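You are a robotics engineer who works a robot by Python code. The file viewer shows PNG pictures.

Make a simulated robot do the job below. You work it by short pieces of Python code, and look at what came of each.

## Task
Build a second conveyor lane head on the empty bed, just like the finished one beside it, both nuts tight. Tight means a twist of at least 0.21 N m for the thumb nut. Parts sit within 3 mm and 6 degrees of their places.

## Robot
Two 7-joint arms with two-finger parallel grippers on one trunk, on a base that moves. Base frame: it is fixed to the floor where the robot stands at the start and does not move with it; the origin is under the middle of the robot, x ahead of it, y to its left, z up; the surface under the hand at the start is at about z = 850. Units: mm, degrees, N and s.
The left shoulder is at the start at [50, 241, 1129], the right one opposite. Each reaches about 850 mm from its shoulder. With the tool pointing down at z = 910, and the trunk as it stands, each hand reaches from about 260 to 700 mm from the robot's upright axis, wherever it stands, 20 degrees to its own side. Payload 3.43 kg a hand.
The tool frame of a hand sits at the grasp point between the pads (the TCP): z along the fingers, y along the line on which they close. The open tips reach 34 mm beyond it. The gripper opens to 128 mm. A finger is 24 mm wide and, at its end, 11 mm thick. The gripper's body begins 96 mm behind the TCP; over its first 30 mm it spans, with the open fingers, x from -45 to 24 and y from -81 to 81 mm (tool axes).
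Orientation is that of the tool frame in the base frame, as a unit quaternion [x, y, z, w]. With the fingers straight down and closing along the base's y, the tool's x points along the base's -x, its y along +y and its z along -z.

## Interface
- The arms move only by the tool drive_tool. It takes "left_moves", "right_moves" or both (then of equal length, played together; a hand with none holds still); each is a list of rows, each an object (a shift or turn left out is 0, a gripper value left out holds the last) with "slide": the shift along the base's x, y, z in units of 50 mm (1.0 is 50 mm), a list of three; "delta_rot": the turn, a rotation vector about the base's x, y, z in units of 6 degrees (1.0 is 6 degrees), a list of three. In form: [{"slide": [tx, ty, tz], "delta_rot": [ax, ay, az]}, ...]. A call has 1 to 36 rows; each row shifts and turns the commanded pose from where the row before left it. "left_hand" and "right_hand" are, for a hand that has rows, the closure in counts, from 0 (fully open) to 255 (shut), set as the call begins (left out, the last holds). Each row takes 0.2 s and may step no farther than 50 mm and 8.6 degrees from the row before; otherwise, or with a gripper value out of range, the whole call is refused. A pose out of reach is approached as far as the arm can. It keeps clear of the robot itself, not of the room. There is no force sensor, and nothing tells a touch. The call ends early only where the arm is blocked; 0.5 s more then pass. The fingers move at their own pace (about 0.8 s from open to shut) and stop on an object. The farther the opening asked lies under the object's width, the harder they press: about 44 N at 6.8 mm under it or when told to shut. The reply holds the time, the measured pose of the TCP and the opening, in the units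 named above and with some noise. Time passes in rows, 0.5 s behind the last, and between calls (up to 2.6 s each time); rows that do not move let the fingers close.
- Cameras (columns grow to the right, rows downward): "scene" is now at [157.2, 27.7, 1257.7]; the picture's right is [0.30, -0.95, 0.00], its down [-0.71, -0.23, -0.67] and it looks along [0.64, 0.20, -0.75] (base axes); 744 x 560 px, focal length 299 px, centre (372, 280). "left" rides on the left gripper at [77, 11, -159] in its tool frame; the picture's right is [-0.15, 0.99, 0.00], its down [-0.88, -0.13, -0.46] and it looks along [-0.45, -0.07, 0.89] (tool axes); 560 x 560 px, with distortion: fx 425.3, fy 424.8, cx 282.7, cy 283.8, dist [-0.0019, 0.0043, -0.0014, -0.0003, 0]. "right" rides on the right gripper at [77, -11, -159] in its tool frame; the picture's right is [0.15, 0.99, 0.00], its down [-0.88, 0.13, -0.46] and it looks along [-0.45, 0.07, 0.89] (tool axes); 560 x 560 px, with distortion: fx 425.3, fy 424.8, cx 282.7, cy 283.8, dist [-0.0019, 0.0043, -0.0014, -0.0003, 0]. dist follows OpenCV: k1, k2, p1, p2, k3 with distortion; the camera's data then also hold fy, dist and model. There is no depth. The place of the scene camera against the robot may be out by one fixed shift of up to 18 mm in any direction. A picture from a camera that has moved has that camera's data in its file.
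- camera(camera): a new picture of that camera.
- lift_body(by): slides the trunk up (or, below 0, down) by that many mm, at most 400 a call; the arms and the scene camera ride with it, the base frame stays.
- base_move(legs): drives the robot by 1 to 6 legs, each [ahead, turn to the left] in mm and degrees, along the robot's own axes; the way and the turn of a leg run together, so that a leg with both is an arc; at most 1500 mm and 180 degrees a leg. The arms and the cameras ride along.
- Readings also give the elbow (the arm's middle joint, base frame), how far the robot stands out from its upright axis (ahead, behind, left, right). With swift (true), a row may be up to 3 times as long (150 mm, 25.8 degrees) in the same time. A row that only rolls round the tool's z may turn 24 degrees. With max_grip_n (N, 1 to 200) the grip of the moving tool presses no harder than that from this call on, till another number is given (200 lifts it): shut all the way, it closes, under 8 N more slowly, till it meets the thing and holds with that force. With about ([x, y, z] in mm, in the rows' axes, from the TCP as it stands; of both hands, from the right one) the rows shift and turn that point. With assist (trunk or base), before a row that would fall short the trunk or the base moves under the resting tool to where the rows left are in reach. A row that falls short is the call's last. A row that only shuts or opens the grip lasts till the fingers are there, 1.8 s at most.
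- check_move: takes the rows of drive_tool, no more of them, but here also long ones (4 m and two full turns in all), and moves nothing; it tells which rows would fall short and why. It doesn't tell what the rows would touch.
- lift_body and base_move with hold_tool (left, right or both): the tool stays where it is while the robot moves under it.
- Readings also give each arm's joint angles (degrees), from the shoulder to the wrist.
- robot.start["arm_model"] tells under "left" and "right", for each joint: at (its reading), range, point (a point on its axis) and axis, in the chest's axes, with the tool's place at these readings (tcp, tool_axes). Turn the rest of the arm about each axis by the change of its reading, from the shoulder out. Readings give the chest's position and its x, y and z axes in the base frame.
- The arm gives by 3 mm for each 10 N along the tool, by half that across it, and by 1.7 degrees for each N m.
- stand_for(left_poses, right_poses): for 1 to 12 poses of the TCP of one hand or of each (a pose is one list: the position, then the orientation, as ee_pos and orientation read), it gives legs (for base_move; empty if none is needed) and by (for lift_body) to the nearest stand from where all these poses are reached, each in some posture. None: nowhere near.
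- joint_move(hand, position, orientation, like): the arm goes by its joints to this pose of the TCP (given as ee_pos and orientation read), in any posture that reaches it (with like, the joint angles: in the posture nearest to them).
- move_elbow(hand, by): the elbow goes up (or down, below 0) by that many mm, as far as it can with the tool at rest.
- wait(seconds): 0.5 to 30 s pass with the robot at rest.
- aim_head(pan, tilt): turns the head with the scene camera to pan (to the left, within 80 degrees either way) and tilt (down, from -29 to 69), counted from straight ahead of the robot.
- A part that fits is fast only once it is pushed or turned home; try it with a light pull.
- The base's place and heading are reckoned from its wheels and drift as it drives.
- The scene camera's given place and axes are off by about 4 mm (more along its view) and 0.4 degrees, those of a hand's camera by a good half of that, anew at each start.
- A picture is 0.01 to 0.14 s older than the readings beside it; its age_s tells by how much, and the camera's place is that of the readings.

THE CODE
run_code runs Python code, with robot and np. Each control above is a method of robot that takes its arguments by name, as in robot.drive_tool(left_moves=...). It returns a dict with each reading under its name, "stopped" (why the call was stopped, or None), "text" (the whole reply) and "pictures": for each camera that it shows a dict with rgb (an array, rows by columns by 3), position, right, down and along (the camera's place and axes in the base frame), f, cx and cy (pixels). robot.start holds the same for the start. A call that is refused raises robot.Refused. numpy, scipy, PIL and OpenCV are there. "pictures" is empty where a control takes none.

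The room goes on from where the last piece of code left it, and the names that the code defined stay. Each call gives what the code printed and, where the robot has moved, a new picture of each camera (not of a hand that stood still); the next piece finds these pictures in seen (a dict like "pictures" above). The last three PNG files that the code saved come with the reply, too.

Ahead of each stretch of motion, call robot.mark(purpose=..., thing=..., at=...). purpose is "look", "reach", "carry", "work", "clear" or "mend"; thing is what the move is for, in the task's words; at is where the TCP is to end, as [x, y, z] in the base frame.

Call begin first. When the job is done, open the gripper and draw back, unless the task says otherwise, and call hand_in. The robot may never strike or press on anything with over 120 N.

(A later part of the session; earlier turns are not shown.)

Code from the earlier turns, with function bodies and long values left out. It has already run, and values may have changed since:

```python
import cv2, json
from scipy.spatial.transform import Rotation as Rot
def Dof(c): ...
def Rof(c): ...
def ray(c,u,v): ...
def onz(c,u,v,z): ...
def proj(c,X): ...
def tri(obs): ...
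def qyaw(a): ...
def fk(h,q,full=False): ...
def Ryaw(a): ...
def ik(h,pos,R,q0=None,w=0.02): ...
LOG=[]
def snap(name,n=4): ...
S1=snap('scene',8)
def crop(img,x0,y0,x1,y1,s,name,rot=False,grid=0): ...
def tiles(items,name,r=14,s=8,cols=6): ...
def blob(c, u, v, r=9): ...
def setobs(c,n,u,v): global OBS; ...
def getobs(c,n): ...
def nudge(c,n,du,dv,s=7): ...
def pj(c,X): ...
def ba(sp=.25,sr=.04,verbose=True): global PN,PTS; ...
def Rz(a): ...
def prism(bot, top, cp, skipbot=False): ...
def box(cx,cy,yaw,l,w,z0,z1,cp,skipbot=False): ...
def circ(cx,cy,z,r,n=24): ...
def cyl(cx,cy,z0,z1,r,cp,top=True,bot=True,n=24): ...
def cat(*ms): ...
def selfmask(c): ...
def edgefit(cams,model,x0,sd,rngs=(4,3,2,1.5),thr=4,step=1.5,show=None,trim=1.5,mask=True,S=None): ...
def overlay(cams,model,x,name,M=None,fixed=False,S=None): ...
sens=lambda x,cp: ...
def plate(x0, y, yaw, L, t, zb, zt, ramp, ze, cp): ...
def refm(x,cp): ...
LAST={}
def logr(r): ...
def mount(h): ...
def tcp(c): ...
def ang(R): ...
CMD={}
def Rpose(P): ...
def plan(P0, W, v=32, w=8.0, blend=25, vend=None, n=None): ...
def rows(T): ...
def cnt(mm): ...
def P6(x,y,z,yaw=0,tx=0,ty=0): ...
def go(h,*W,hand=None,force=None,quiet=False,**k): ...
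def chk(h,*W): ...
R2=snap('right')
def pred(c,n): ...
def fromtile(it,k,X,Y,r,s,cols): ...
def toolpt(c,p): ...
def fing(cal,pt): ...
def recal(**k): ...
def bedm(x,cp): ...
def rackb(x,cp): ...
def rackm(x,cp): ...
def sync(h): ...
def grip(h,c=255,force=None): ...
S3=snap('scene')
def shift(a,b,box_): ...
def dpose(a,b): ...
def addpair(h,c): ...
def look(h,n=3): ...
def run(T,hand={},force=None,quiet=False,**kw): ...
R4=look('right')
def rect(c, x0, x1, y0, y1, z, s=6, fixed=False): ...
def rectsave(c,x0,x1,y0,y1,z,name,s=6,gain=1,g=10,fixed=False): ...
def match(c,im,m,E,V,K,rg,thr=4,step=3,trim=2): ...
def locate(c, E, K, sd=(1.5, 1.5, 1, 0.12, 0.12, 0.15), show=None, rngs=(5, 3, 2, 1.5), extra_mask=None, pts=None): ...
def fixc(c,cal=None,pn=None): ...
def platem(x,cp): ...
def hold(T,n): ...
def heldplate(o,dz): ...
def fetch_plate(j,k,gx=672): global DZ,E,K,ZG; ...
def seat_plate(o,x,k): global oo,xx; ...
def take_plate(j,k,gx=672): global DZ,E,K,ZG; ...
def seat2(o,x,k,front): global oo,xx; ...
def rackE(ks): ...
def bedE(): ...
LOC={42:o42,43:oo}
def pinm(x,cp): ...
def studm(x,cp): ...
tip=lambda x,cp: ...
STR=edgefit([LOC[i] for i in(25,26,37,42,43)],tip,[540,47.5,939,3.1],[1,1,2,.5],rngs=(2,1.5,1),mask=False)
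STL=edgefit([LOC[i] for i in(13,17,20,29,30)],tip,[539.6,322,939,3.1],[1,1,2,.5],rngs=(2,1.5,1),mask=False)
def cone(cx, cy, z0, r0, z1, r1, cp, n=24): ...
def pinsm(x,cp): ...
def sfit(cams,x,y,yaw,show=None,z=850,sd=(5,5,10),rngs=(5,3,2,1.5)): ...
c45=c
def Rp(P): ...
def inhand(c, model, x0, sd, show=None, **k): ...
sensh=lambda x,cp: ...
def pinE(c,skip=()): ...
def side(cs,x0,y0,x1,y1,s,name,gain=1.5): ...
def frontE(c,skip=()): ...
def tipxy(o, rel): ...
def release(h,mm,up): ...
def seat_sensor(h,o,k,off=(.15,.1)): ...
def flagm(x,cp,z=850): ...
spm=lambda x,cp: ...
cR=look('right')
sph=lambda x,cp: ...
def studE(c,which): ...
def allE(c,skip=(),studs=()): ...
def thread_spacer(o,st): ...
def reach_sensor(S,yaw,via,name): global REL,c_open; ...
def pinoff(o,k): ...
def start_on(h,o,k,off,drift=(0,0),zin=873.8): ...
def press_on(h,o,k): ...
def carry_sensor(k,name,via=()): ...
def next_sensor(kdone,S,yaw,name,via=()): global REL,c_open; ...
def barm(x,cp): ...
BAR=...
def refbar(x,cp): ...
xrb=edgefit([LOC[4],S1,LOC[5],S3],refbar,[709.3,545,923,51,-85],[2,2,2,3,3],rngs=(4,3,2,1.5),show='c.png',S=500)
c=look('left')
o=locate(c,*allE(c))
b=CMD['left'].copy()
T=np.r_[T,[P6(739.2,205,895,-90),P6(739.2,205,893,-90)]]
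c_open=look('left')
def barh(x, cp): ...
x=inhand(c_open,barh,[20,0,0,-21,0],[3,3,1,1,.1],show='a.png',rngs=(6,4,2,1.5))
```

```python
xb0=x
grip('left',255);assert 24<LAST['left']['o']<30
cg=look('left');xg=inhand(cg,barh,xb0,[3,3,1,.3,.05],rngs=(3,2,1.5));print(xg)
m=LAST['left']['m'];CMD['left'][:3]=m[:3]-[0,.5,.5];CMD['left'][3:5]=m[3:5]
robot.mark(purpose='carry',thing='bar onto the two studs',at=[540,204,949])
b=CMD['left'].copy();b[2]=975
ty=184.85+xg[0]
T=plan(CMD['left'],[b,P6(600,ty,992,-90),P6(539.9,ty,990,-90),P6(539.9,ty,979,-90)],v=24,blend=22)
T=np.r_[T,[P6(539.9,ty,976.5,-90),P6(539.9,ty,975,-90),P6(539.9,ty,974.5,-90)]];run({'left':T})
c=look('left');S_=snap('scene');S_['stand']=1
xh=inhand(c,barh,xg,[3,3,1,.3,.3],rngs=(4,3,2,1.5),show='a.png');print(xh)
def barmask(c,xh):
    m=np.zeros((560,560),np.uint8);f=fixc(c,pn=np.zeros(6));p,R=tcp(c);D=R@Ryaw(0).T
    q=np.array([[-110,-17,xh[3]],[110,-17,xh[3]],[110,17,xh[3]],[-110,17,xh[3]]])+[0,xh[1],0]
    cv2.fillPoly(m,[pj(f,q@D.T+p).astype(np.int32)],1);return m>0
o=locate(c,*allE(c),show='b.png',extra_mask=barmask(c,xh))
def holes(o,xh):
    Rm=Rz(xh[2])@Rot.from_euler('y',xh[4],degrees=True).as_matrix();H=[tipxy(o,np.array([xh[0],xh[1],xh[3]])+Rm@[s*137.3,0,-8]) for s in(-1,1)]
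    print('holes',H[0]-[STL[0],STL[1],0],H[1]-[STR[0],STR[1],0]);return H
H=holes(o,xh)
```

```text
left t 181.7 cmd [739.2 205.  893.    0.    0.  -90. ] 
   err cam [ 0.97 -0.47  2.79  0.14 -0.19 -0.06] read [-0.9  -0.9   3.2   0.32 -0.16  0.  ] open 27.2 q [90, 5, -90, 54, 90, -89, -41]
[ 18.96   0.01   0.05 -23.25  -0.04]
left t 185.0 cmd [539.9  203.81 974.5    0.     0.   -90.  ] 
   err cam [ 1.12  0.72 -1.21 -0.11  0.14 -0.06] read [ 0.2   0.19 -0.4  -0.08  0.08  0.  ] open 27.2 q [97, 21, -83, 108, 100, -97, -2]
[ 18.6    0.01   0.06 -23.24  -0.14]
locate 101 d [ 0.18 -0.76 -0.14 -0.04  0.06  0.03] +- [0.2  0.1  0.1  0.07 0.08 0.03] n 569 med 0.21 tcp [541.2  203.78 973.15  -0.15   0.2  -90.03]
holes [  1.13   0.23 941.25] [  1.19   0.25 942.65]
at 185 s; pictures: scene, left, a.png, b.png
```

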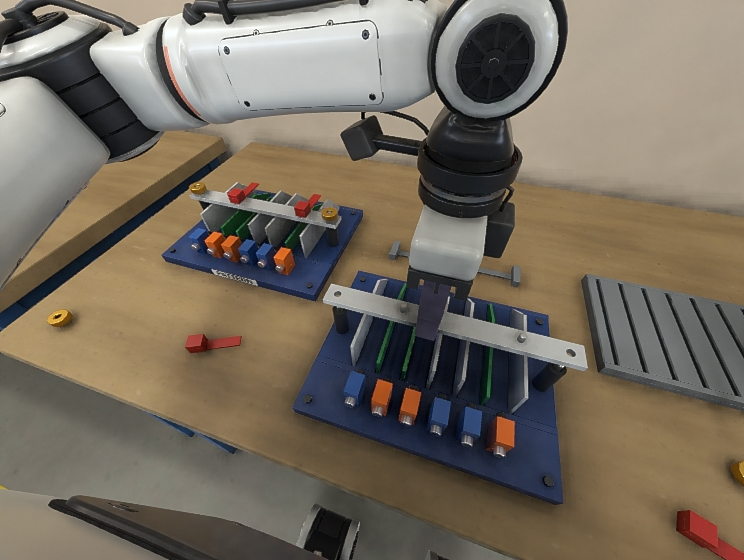

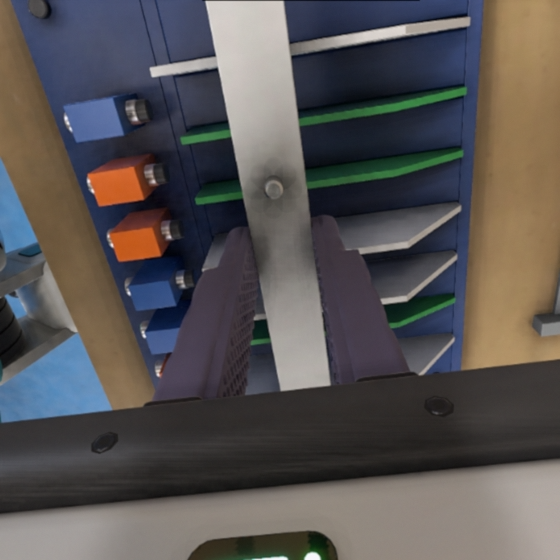

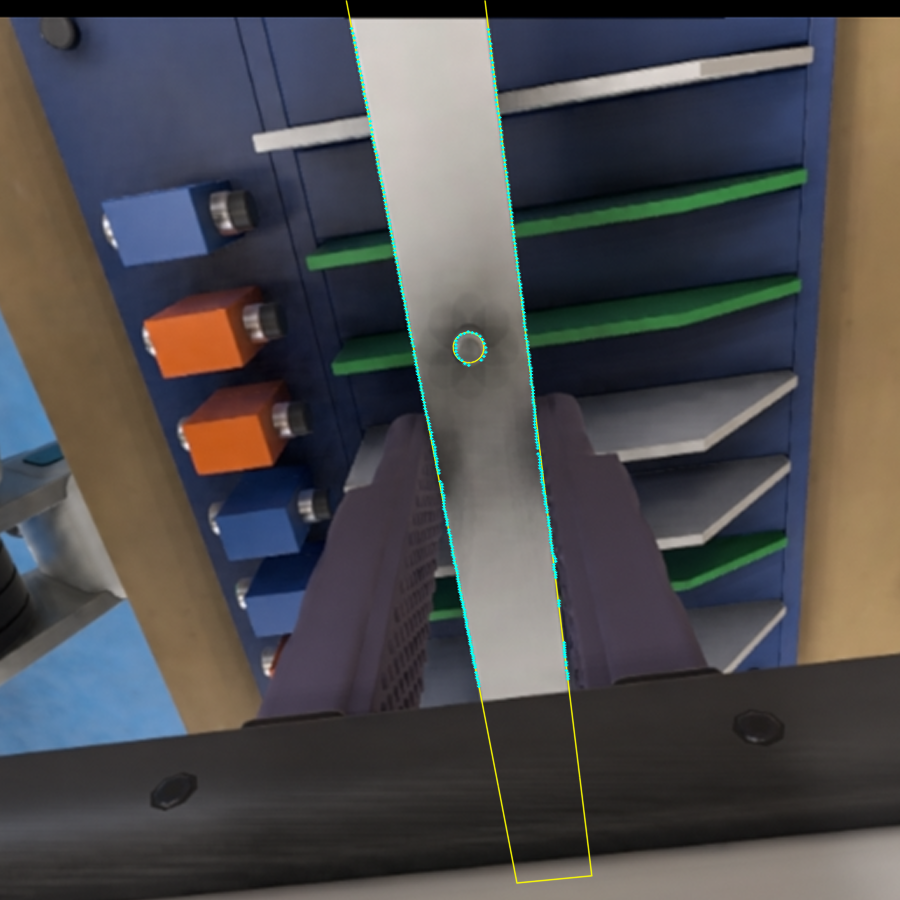

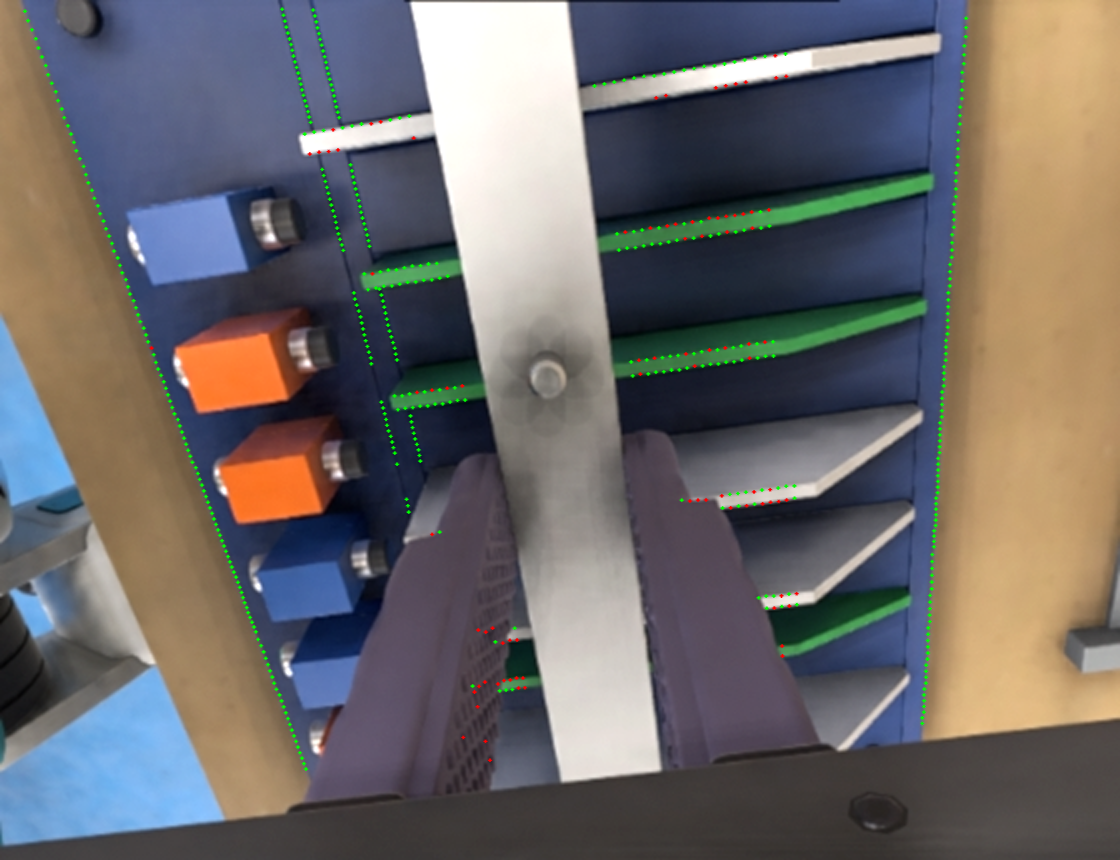

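```python
b=CMD['left']+[-1.1,-.2,0,.1,-.1,0]
run({'left':np.r_[[CMD['left']],[b],plan(b,[b+[0,0,-7,0,0,0]],v=3)[1:]]})
c=look('left');S_=snap('scene')
xh2=inhand(c,barh,xh,[3,3,1,.3,.5],rngs=(4,3,2,1.5));print(xh2)
o=locate(c,*allE(c),extra_mask=barmask(c,xh));H=holes(o,xh2)
crop(S_,310,265,600,400,5,'a.png')
```

```text
left t 186.4 cmd [538.8  203.61 967.5    0.1   -0.1  -90.  ] 
   err cam [ 0.93  1.23 -1.41 -0.23  0.02 -0.07] read [-0.1  -0.21 -0.5  -0.18  0.18  0.  ] open 27.2 q [97, 21, -83, 108, 99, -96, -1]
[ 18.58   0.01   0.05 -23.21  -0.15]
locate 103 d [-0.32 -1.7   0.02 -0.02  0.19  0.02] +- [0.19 0.09 0.1  0.07 0.07 0.03] n 572 med 0.23 tcp [539.41 203.15 966.11  -0.15   0.11 -90.05]
holes [ -0.56  -0.39 934.22] [ -0.6   -0.36 935.68]
at 186 s; pictures: scene, left, a.png
```

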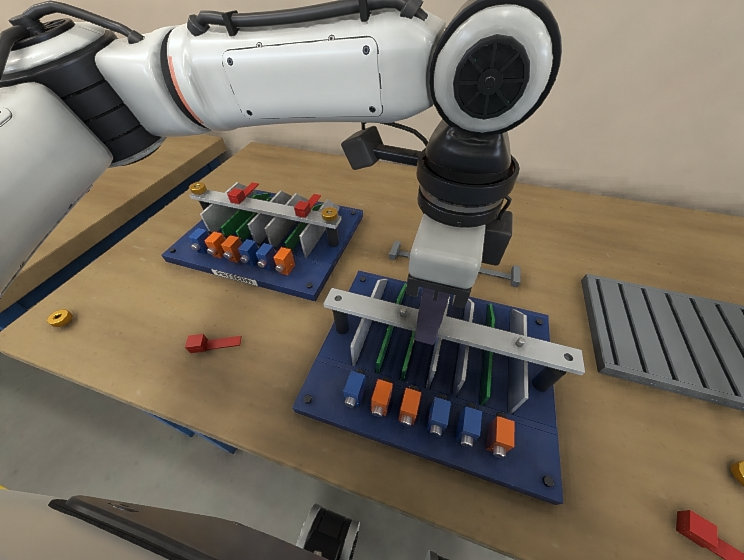

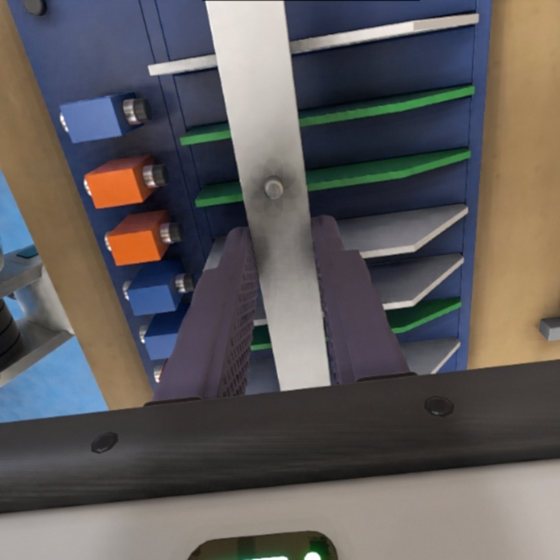

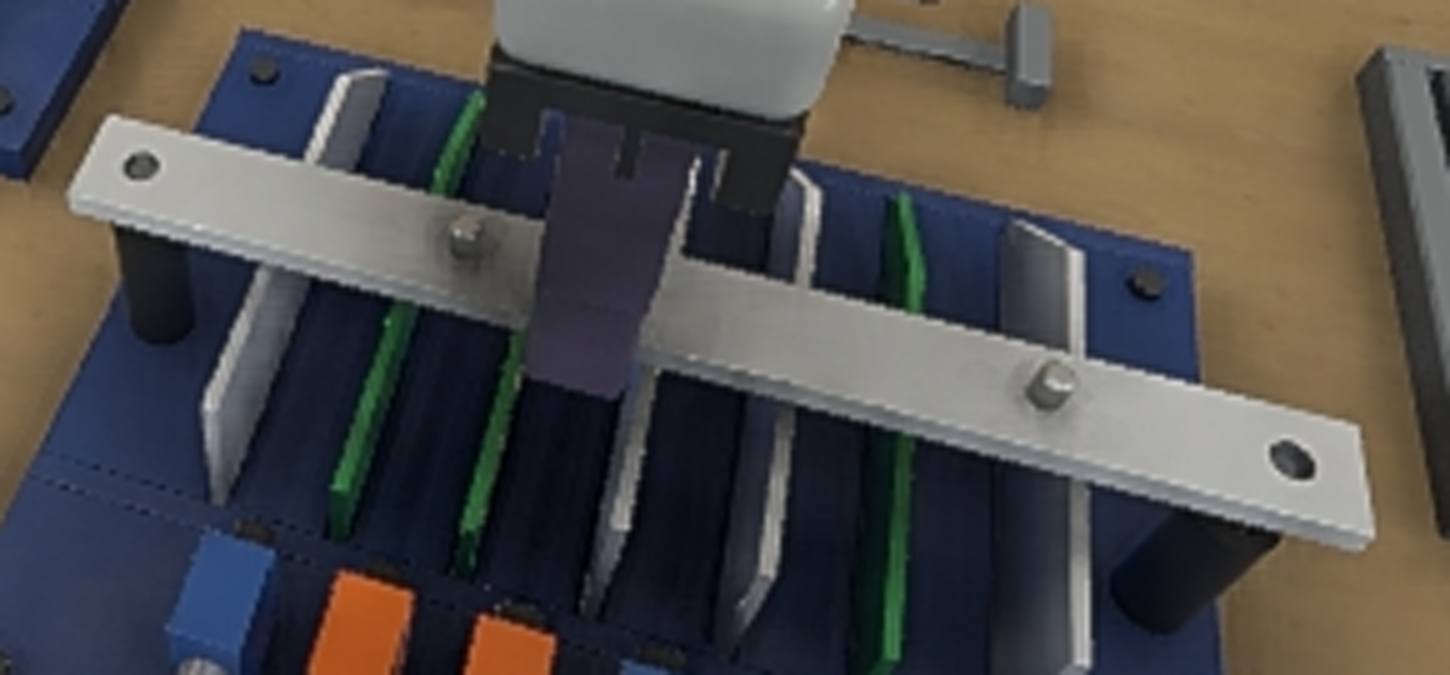

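```python
go('left',CMD['left']+[.4,.3,-18.5,0,0,0],v=5)
c=look('left');S_=snap('scene')
xh2=inhand(c,barh,xh,[3,3,1,.3,.5],rngs=(4,3,2,1.5));print(xh2)
o=locate(c,*allE(c),extra_mask=barmask(c,xh));H=holes(o,xh2)
crop(S_,310,275,600,410,5,'a.png')
```

```text
left t 187.5 cmd [539.2  203.91 949.     0.1   -0.1  -90.  ] 
   err cam [-0.85  1.53  8.2  -0.27 -0.2  -0.06] read [ 0.7   0.59  8.5  -0.18 -0.14  0.  ] open 27.2 q [96, 21, -85, 109, 98, -95, -2]
[ 18.78   0.     0.05 -23.17   0.03]
locate 105 d [ 1.56 -1.22 -0.59 -0.01  0.14  0.01] +- [0.17 0.08 0.09 0.07 0.07 0.03] n 581 med 0.22 tcp [539.91 204.22 956.61  -0.18  -0.16 -90.04]
holes [  0.06   0.49 925.14] [  0.06   0.51 925.86]
at 188 s; pictures: scene, left, a.png
```

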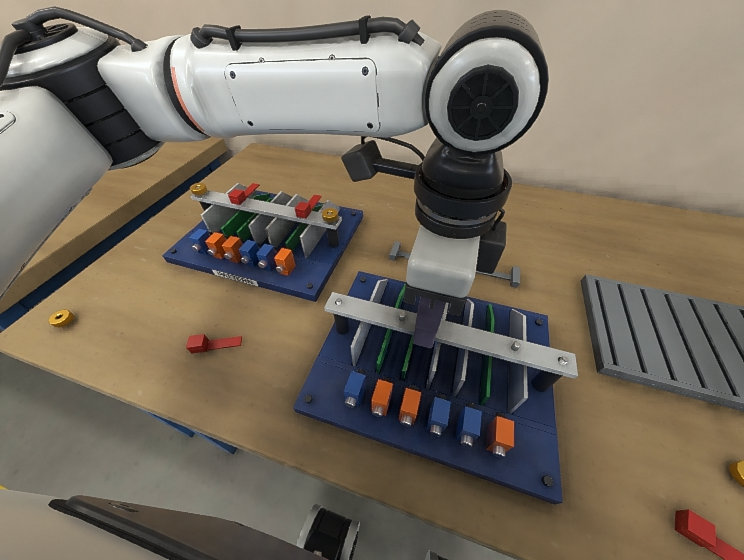

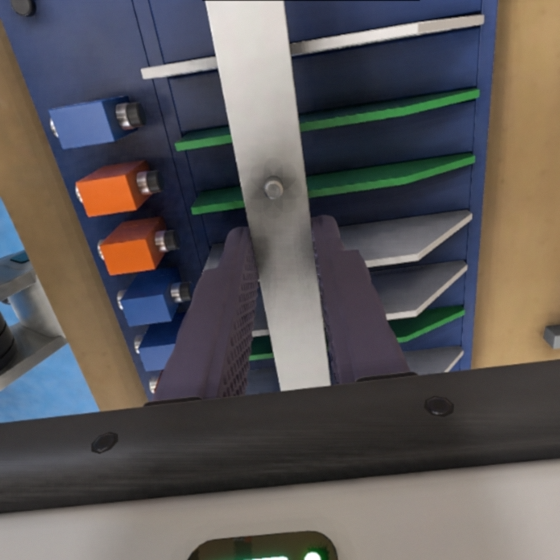

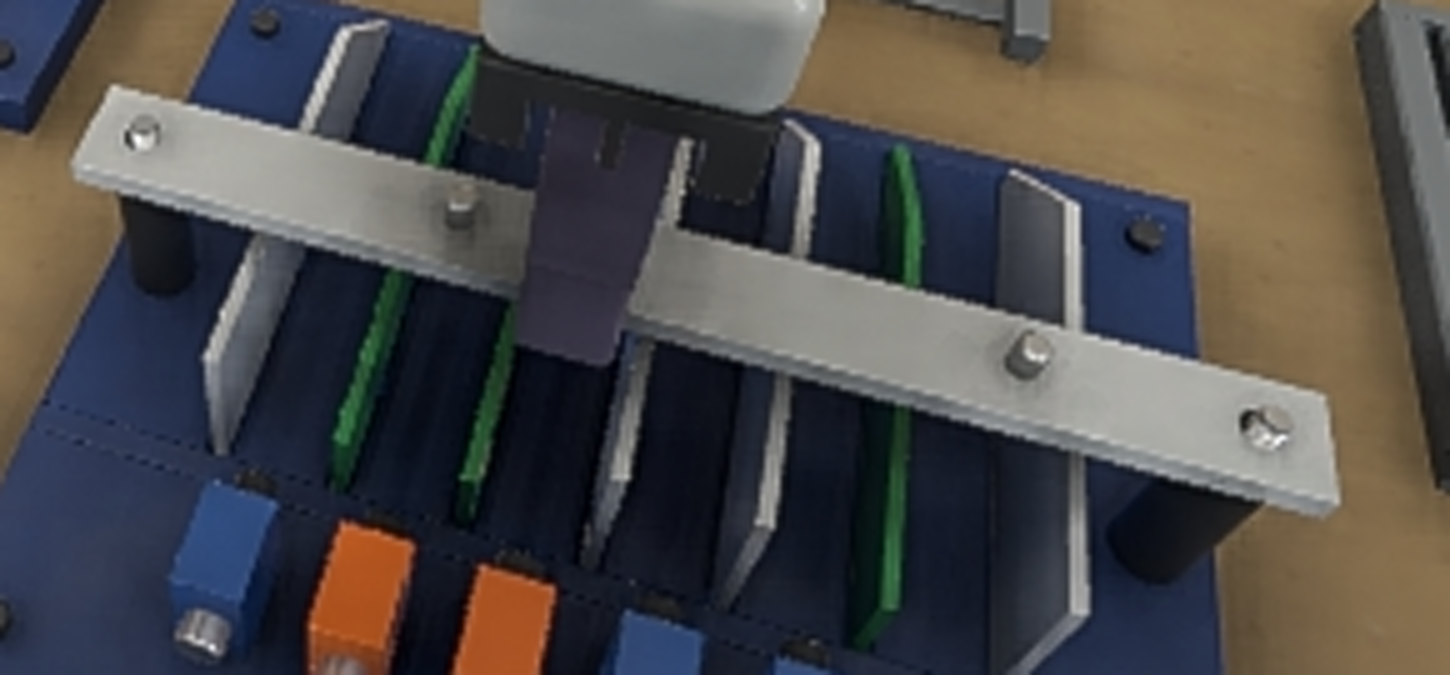

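```python
robot.mark(purpose='mend',thing='bar down onto the spacers',at=[539.9,203.6,957])
b=CMD['left'].copy()
run({'left':np.array([b,b+[0,0,5,0,0,0],b+[-.1,-.5,9,0,0,0],b+[-.15,-.6,9.6,0,0,0]])})
c=look('left');xh2=inhand(c,barh,xh,[3,3,1,.3,.5],rngs=(4,3,2,1.5));print(xh2)
o=locate(c,*allE(c),extra_mask=barmask(c,xh));H=holes(o,xh2)
```

```text
left t 188.2 cmd [539.05 203.31 958.6    0.1   -0.1  -90.  ] 
   err cam [ 0.43  0.26 -1.09 -0.23  0.12 -0.12] read [ 1.05  1.19 -1.   -0.1   0.1   0.  ] open 27.2 q [96, 21, -85, 109, 98, -95, -1]
[ 18.71  -0.     0.05 -23.2    0.07]
locate 107 d [ 0.46  0.21 -0.9  -0.04  0.1   0.07] +- [0.17 0.08 0.09 0.07 0.07 0.03] n 580 med 0.22 tcp [539.94 203.78 956.61  -0.17   0.13 -90.05]
holes [ -0.07   0.13 925.23] [ -0.08   0.16 925.71]
at 188 s; pictures: scene
```

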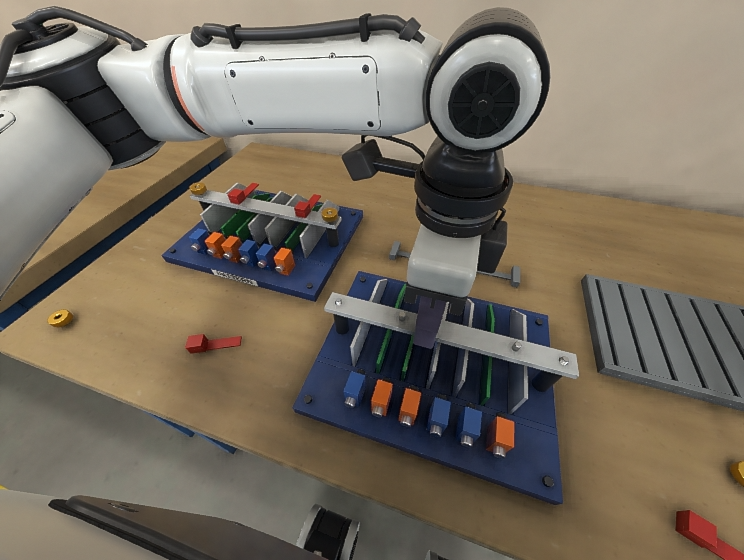

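```python
robot.mark(purpose='carry',thing='bar down onto the spacers',at=[539.9,203.6,949])
b=CMD['left'].copy()
run({'left':np.array([b,b+[-.2,-.3,0,0,0,0],b+[-.25,-.35,-1.5,0,0,0],b+[-.25,-.35,-3,0,0,0],b+[-.25,-.35,-4.5,0,0,0]])})
c=look('left');xh2=inhand(c,barh,xh,[3,3,1,.3,.5],rngs=(4,3,2,1.5));print(xh2)
o=locate(c,*allE(c),extra_mask=barmask(c,xh));H=holes(o,xh2)
```

```text
left t 189.3 cmd [538.8  202.96 954.1    0.1   -0.1  -90.  ] 
   err cam [ 0.39  1.55  0.07  0.56 -0.02  0.04] read [0.7  0.24 2.2  0.47 0.02 0.  ] open 27.2 q [96, 20, -85, 109, 98, -95, -1]
[ 18.69   0.     0.08 -23.21   0.13]
locate 108 d [ 0.36 -1.54  0.61 -0.09  0.15 -0.03] +- [0.17 0.07 0.09 0.07 0.07 0.03] n 603 med 0.22 tcp [539.55 202.98 954.78   0.57   0.04 -89.99]
holes [ -0.58  -0.24 925.07] [ -0.2   -0.2  921.71]
at 189 s; pictures: scene
```

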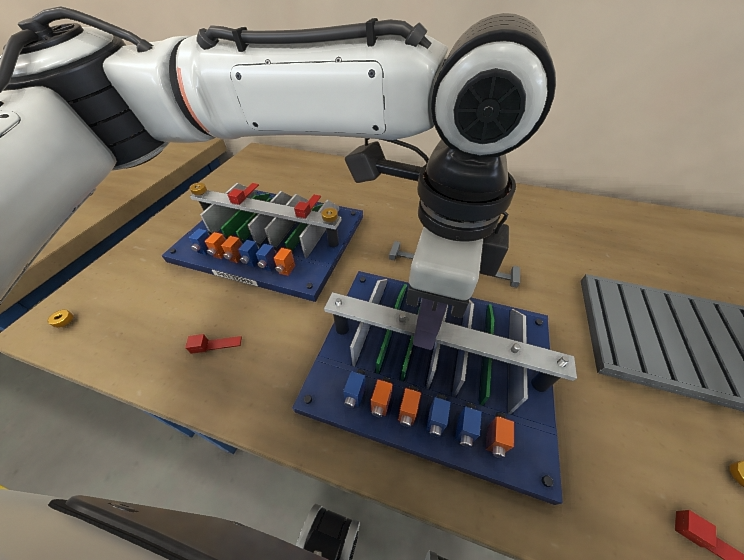

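```python
robot.mark(purpose='mend',thing='bar, left end down onto its spacer',at=[540,203.2,952])
b=CMD['left'].copy()
run({'left':np.array([b,b+[.5,.1,0,0,0,-.1],b+[.9,.2,-.3,0,0,-.2],b+[.9,.2,-.6,0,0,-.2]])})
c=look('left');xh2=inhand(c,barh,xh,[3,3,1,.3,.5],rngs=(4,3,2,1.5));print(xh2)
o=locate(c,*allE(c),extra_mask=barmask(c,xh));H=holes(o,xh2)
```

```text
left t 190.2 cmd [539.7  203.16 953.5    0.1   -0.1  -90.2 ] 
   err cam [-1.18  1.39  0.07  0.43  0.06  0.26] read [-0.4   0.14  1.9   0.47  0.02  0.2 ] open 27.2 q [96, 20, -85, 109, 98, -95, -1]
[ 18.86   0.01   0.13 -23.21   0.66]
locate 109 d [ 1.27 -1.53 -0.33 -0.01  0.12 -0.01] +- [0.17 0.07 0.09 0.07 0.07 0.03] n 597 med 0.22 tcp [539.79 203.02 953.24   0.52   0.08 -89.95]
holes [ -0.57  -0.35 924.69] [  0.28  -0.26 919.01]
at 190 s; pictures: scene
```

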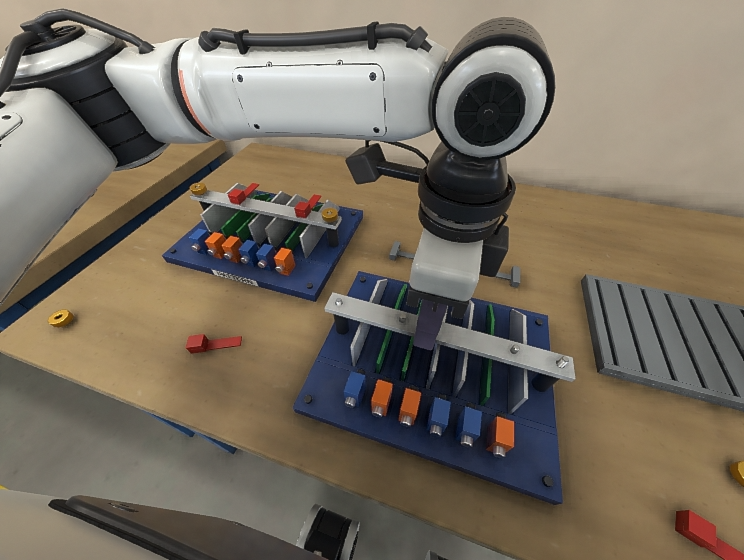

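```python
b=CMD['left'].copy()
run({'left':np.array([b,b+[.5,.15,.3,0,0,-.15],b+[1.0,.3,.3,0,0,-.3],b+[1.0,.3,0,0,0,-.3]])})
c=look('left');xh2=inhand(c,barh,xh2,[3,3,1,.3,1],rngs=(4,3,2,1.5));print(xh2)
o=locate(c,*allE(c),extra_mask=barmask(c,xh));H=holes(o,xh2)
S_=snap('scene');crop(S_,310,275,600,410,5,'a.png')
```

```text
left t 190.9 cmd [540.7  203.46 953.5    0.1   -0.1  -90.5 ] 
   err cam [-1.03  0.9  -1.39 -0.13  0.01  0.13] read [-0.7   0.34  0.1  -0.18  0.02  0.26] open 27.2 q [96, 21, -85, 109, 97, -95, -2]
[ 18.85   0.01   0.12 -23.29   0.93]
locate 110 d [ 0.8  -0.74 -0.68 -0.09  0.09  0.  ] +- [0.17 0.07 0.09 0.07 0.07 0.03] n 579 med 0.22 tcp [540.47 203.62 951.43  -0.12   0.   -90.37]
holes [  1.05  -0.03 922.13] [ -0.2    0.02 918.25]
at 191 s; pictures: scene, a.png
```

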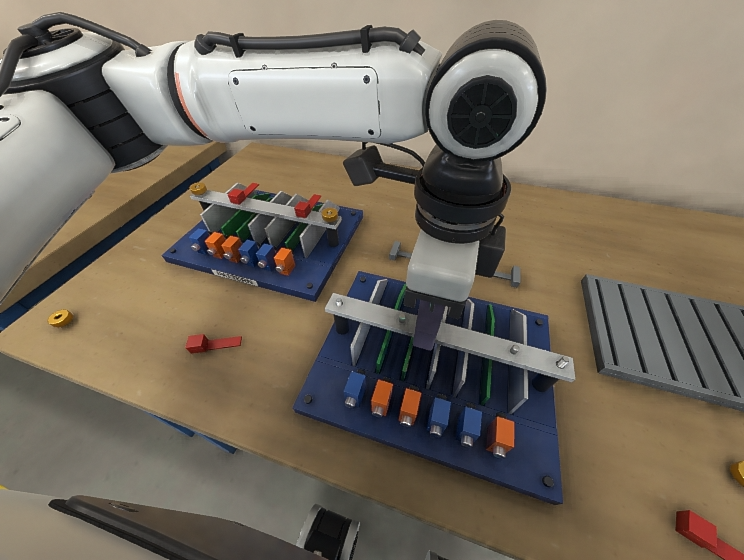

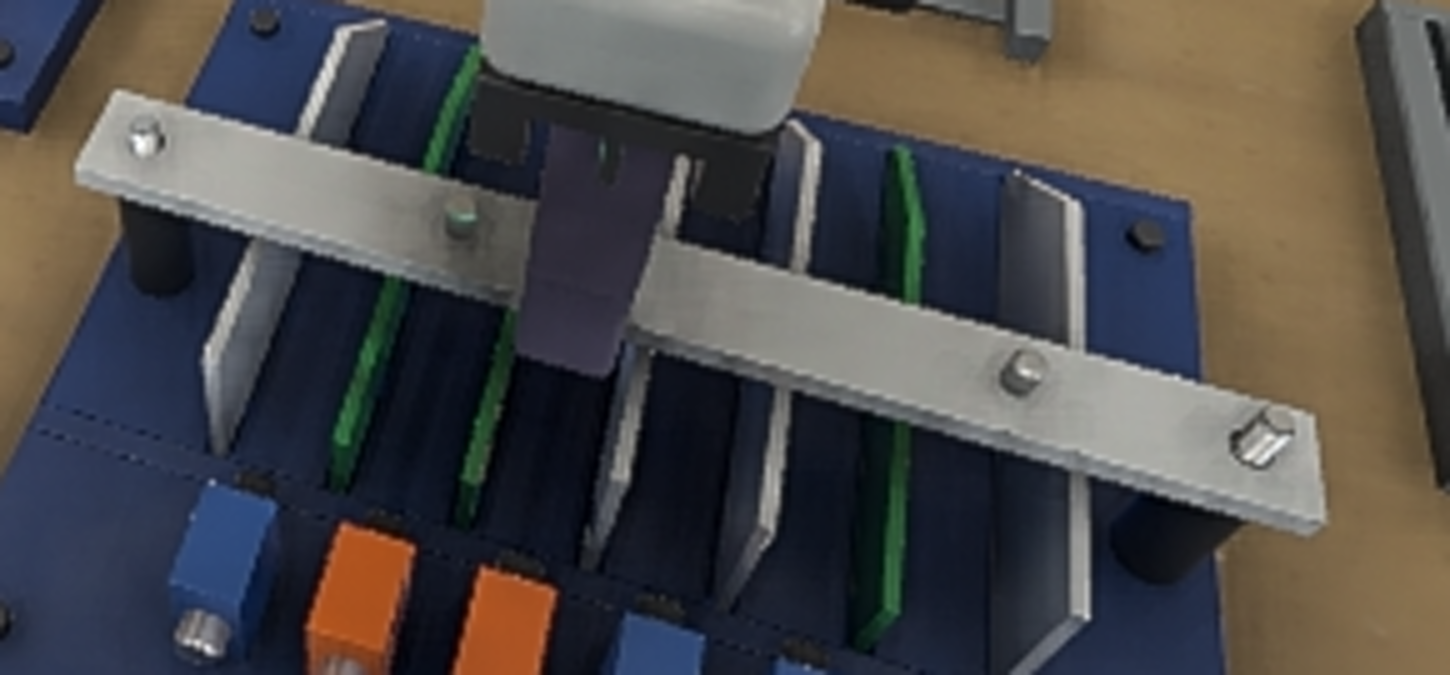

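```python
robot.mark(purpose='carry',thing='bar down onto the spacers',at=[540,203.6,949])
b=CMD['left'].copy()
go('left',b+[-.4,0,-4.2,-.7,0,.25],v=1.6)
c=look('left');xh2=inhand(c,barh,xh2,[3,3,1,.3,1],rngs=(4,3,2,1.5));print(xh2)
o=locate(c,*allE(c),extra_mask=barmask(c,xh));H=holes(o,xh2)
S_=snap('scene');crop(S_,310,275,600,410,5,'a.png')
```

```text
left t 192.0 cmd [540.3  203.46 949.3   -0.6   -0.1  -90.25] 
   err cam [-0.12  0.48  0.77 -0.48  0.18 -0.07] read [ 0.5  -0.46  1.2  -0.53  0.1   0.09] open 27.2 q [95, 22, -85, 110, 97, -94, -2]
[ 18.76  -0.     0.13 -23.35   1.02]
locate 112 d [ 0.68 -0.67 -1.43 -0.06  0.09  0.11] +- [0.16 0.07 0.09 0.07 0.07 0.03] n 592 med 0.24 tcp [540.86 203.27 948.64  -1.13   0.17 -90.21]
holes [  1.01  -0.81 917.39] [  0.54  -0.79 917.94]
at 192 s; pictures: scene, left, a.png
```

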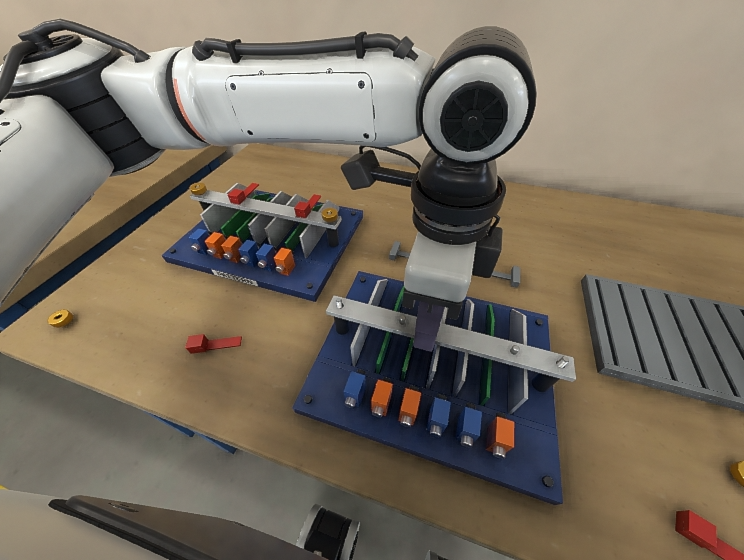

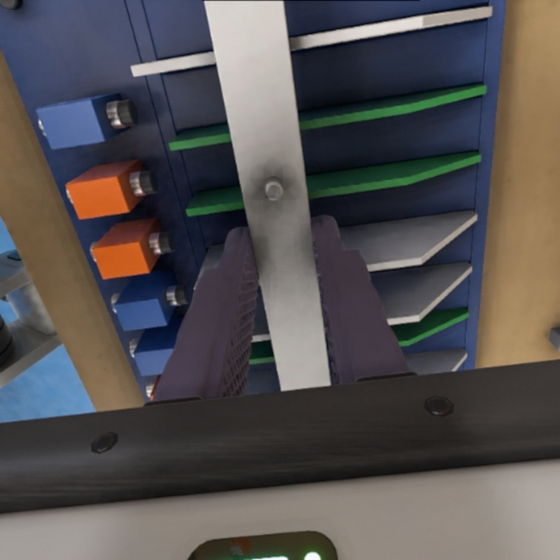

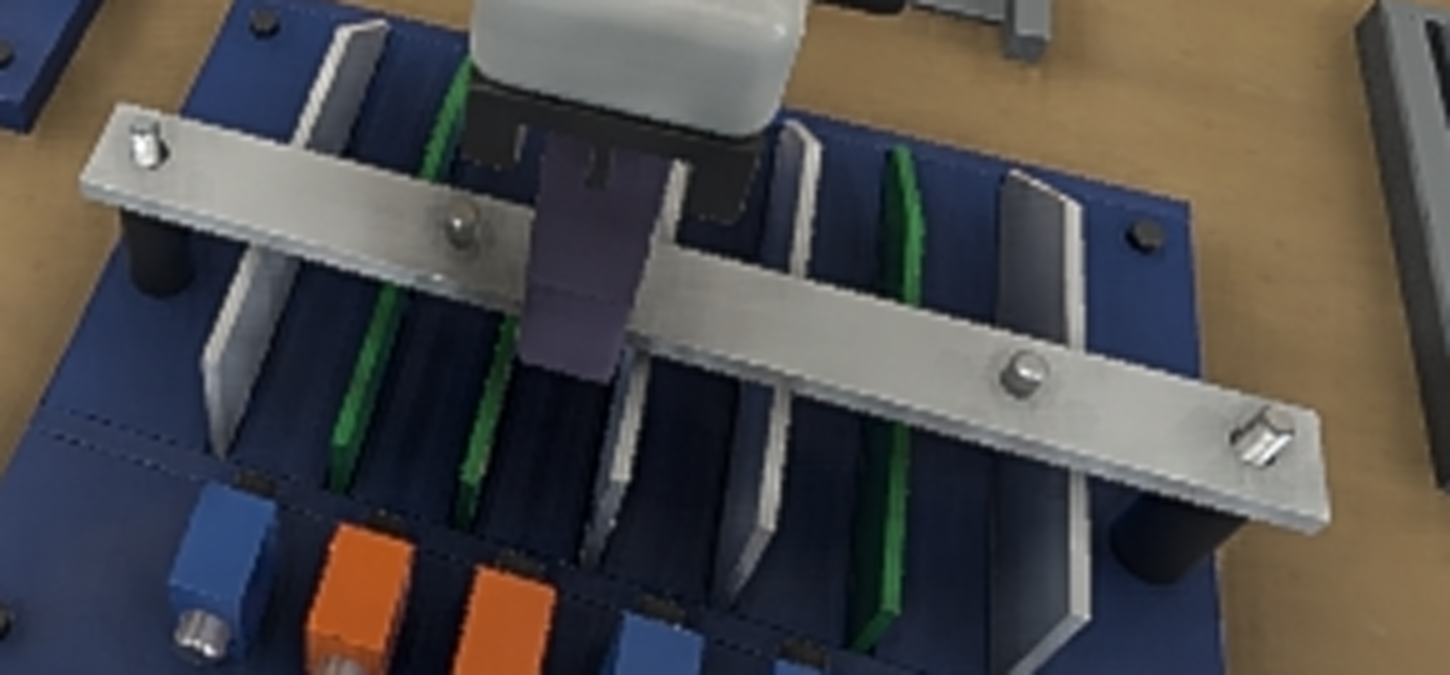

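```python
def ngon(cx,cy,ph,r,z0,z1,cp,n=12):
    a=np.radians(ph+15+30*np.arange(n));q=np.c_[cx+r/np.cos(np.radians(15))*np.cos(a),cy+r/np.cos(np.radians(15))*np.sin(a),0*a]
    E,V=prism(q+[0,0,z0],q+[0,0,z1],cp);V=[v and i%3!=2 for i,v in enumerate(V)];return E,V
def nutm(x,cp): return cat(ngon(x[0],x[1],x[2],x[3],x[4]-x[5],x[4],cp),circ(x[0],x[1],x[4],x[6]))
cL=[LOG[79],LOG[86]];print([ (c['id'],c['name']) for c in cL],cR['id'])
for ph in(0,10,20):print(edgefit(cL,nutm,[426.4,754.7,ph,13.3,864,9,4.5],[2,2,10,1,1,2,1],rngs=(3,2,1.5),show='a.png'))
for ph in(0,10,20):print(edgefit([cR,c45],nutm,[505.5,-171,ph,13.3,864,9,4.5],[2,2,10,1,1,2,1],rngs=(3,2,1.5),show='b.png'))
print(edgefit([LOC[4],LOC[5],S1,S3],nutm,[709.3,408,0,13.3,940,9,4.5],[2,2,10,.3,3,1,1],rngs=(3,2,1.5),show='c.png'))
```

```text
[(79, 'left'), (86, 'left')] 57
[428.12 754.87   8.68  13.29 865.45   8.9    4.92]
[428.13 754.87   9.4   13.26 865.49   9.01   4.93]
[428.18 754.87  12.1   13.3  865.63   9.16   4.93]
[ 505.32 -171.11    6.49   13.48  862.72    9.56    4.72]
[ 505.31 -171.11    6.87   13.49  862.72    9.58    4.73]
[ 505.3  -171.12   10.23   13.54  862.7     9.57    4.72]
[709.66 407.86   0.27  13.84 940.     9.09   3.17]
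at 192 s; pictures: a.png, b.png, c.png
```

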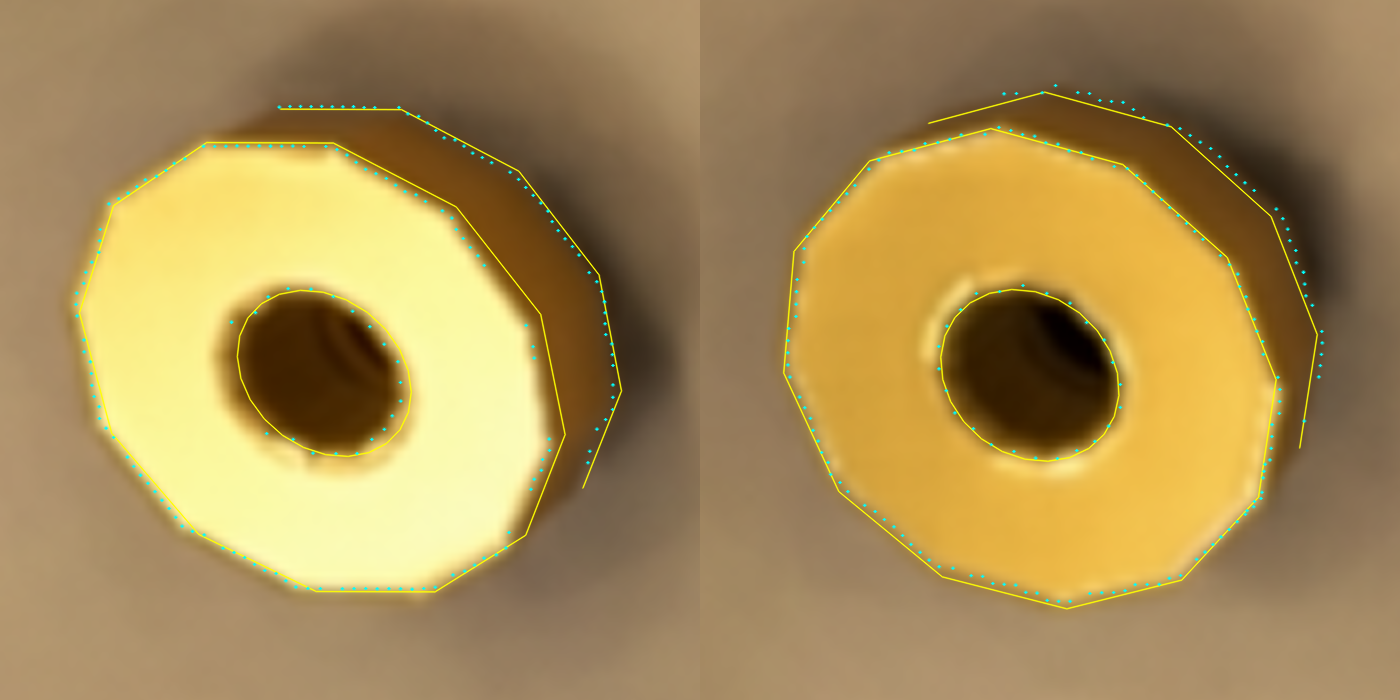

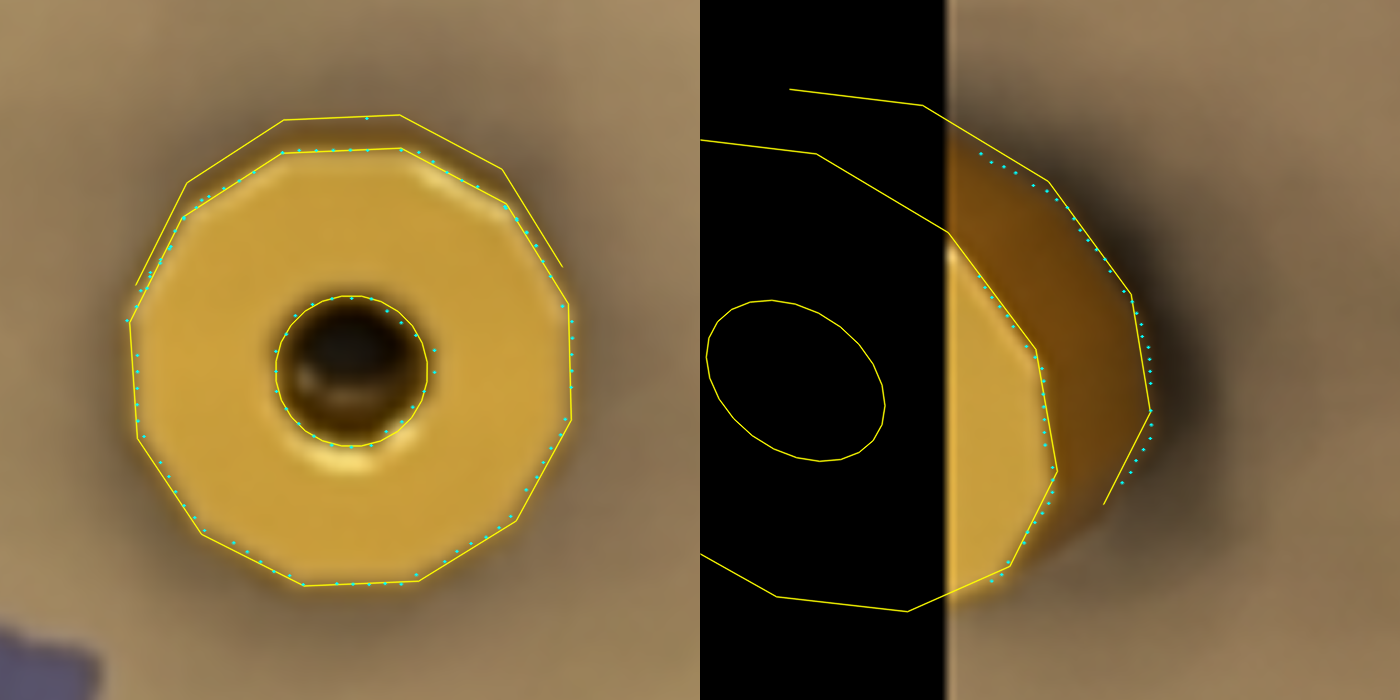

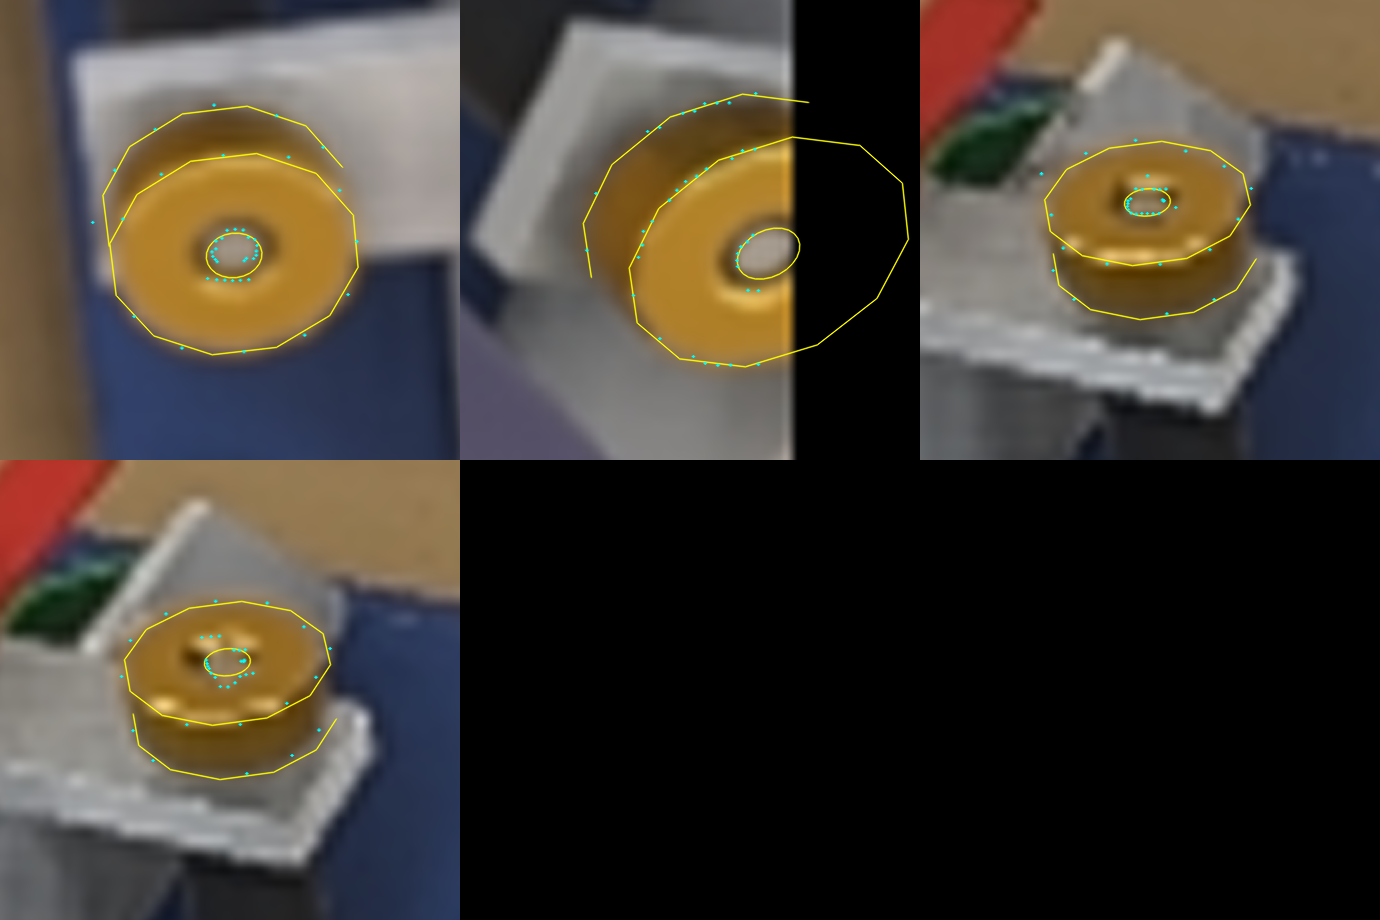

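```python
robot.mark(purpose='clear',thing='bar on the spacers',at=[540,203.5,990])
release('left',40,1.0)
c=look('left');cB=c
o=locate(c,*allE(c),extra_mask=barmask(c,xh));CMD['left'][:3]=o['tcp'][:3]+[0,.6,.7];CMD['left'][3:6]=o['tcp'][3:6]
CMD['right']=P6(504,-171.2,1000.5,-.35,.5,0)
robot.mark(purpose='reach',thing='right thumb nut',at=[505.4,-171.1,888])
b=CMD['left'].copy();b[2]=995;b[3:5]=0
TL=plan(CMD['left'],[b,P6(500,480,1000,-25),P6(427.8,754.8,985,42),P6(427.8,754.8,930,42)],v=36,w=8.1,blend=20)
TR=plan(CMD['right'],[P6(505.4,-171.1,950,11),P6(505.4,-171.1,915,11)],v=12)
run({'left':TL,'right':TR},{'right':cnt(38)})
cNR=look('right');cNL=look('left');S_=snap('scene')
nuth=lambda x,cp:cat(ngon(x[0],x[1],x[2],13.4,x[3]-9.3,x[3],cp),circ(x[0],x[1],x[3],4.75))
xr_=inhand(cNR,nuth,[0,0,0,864-tcp(cNR)[0][2]],[3,3,8,.7],rngs=(6,4,2,1.5),show='a.png');print(xr_)
xl_=inhand(cNL,nuth,[0,0,0,864.5-tcp(cNL)[0][2]],[3,3,8,.7],rngs=(6,4,2,1.5),show='b.png');print(xl_)
```

```text
left t 192.8 cmd [540.3  203.46 950.3   -0.6   -0.1  -90.25] 
   err cam [-0.15  0.07 -0.8  -0.18  0.33  0.08] read [ 0.6  -0.96  0.1  -0.13  0.34  0.17] open 40.2 q [95, 21, -85, 109, 97, -94, -2]
locate 114 d [ 0.77 -0.87 -1.07 -0.08  0.07 -0.05] +- [0.16 0.08 0.09 0.07 0.07 0.03] n 582 med 0.24 tcp [540.92 202.66 948.43  -0.86   0.3  -90.22]
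left t 197.2 cmd [427.8 754.8 930.    0.    0.   42. ] 
   err cam [ 1.64  0.63 -0.78 -0.08  0.39 -0.14] read [ 1.3   1.6  -0.4   0.09  0.4  -0.06] open 40.2 q [97, 108, -87, 104, 90, -100, 37]
right t 197.2 cmd [ 505.4 -171.1  915.     0.     0.    11. ] 
   err cam [ 0.19  0.6  -0.64 -0.09  0.05 -0.05] read [ 0.2   0.6   0.6  -0.24  0.09  0.14] open 38.0 q [84, 81, -78, 128, -87, 96, -144]
[ -0.17  -0.18  -3.59 -50.83]
[ -1.53  -0.14  -1.27 -65.79]
at 197 s; pictures: scene, right, left, a.png, b.png
```

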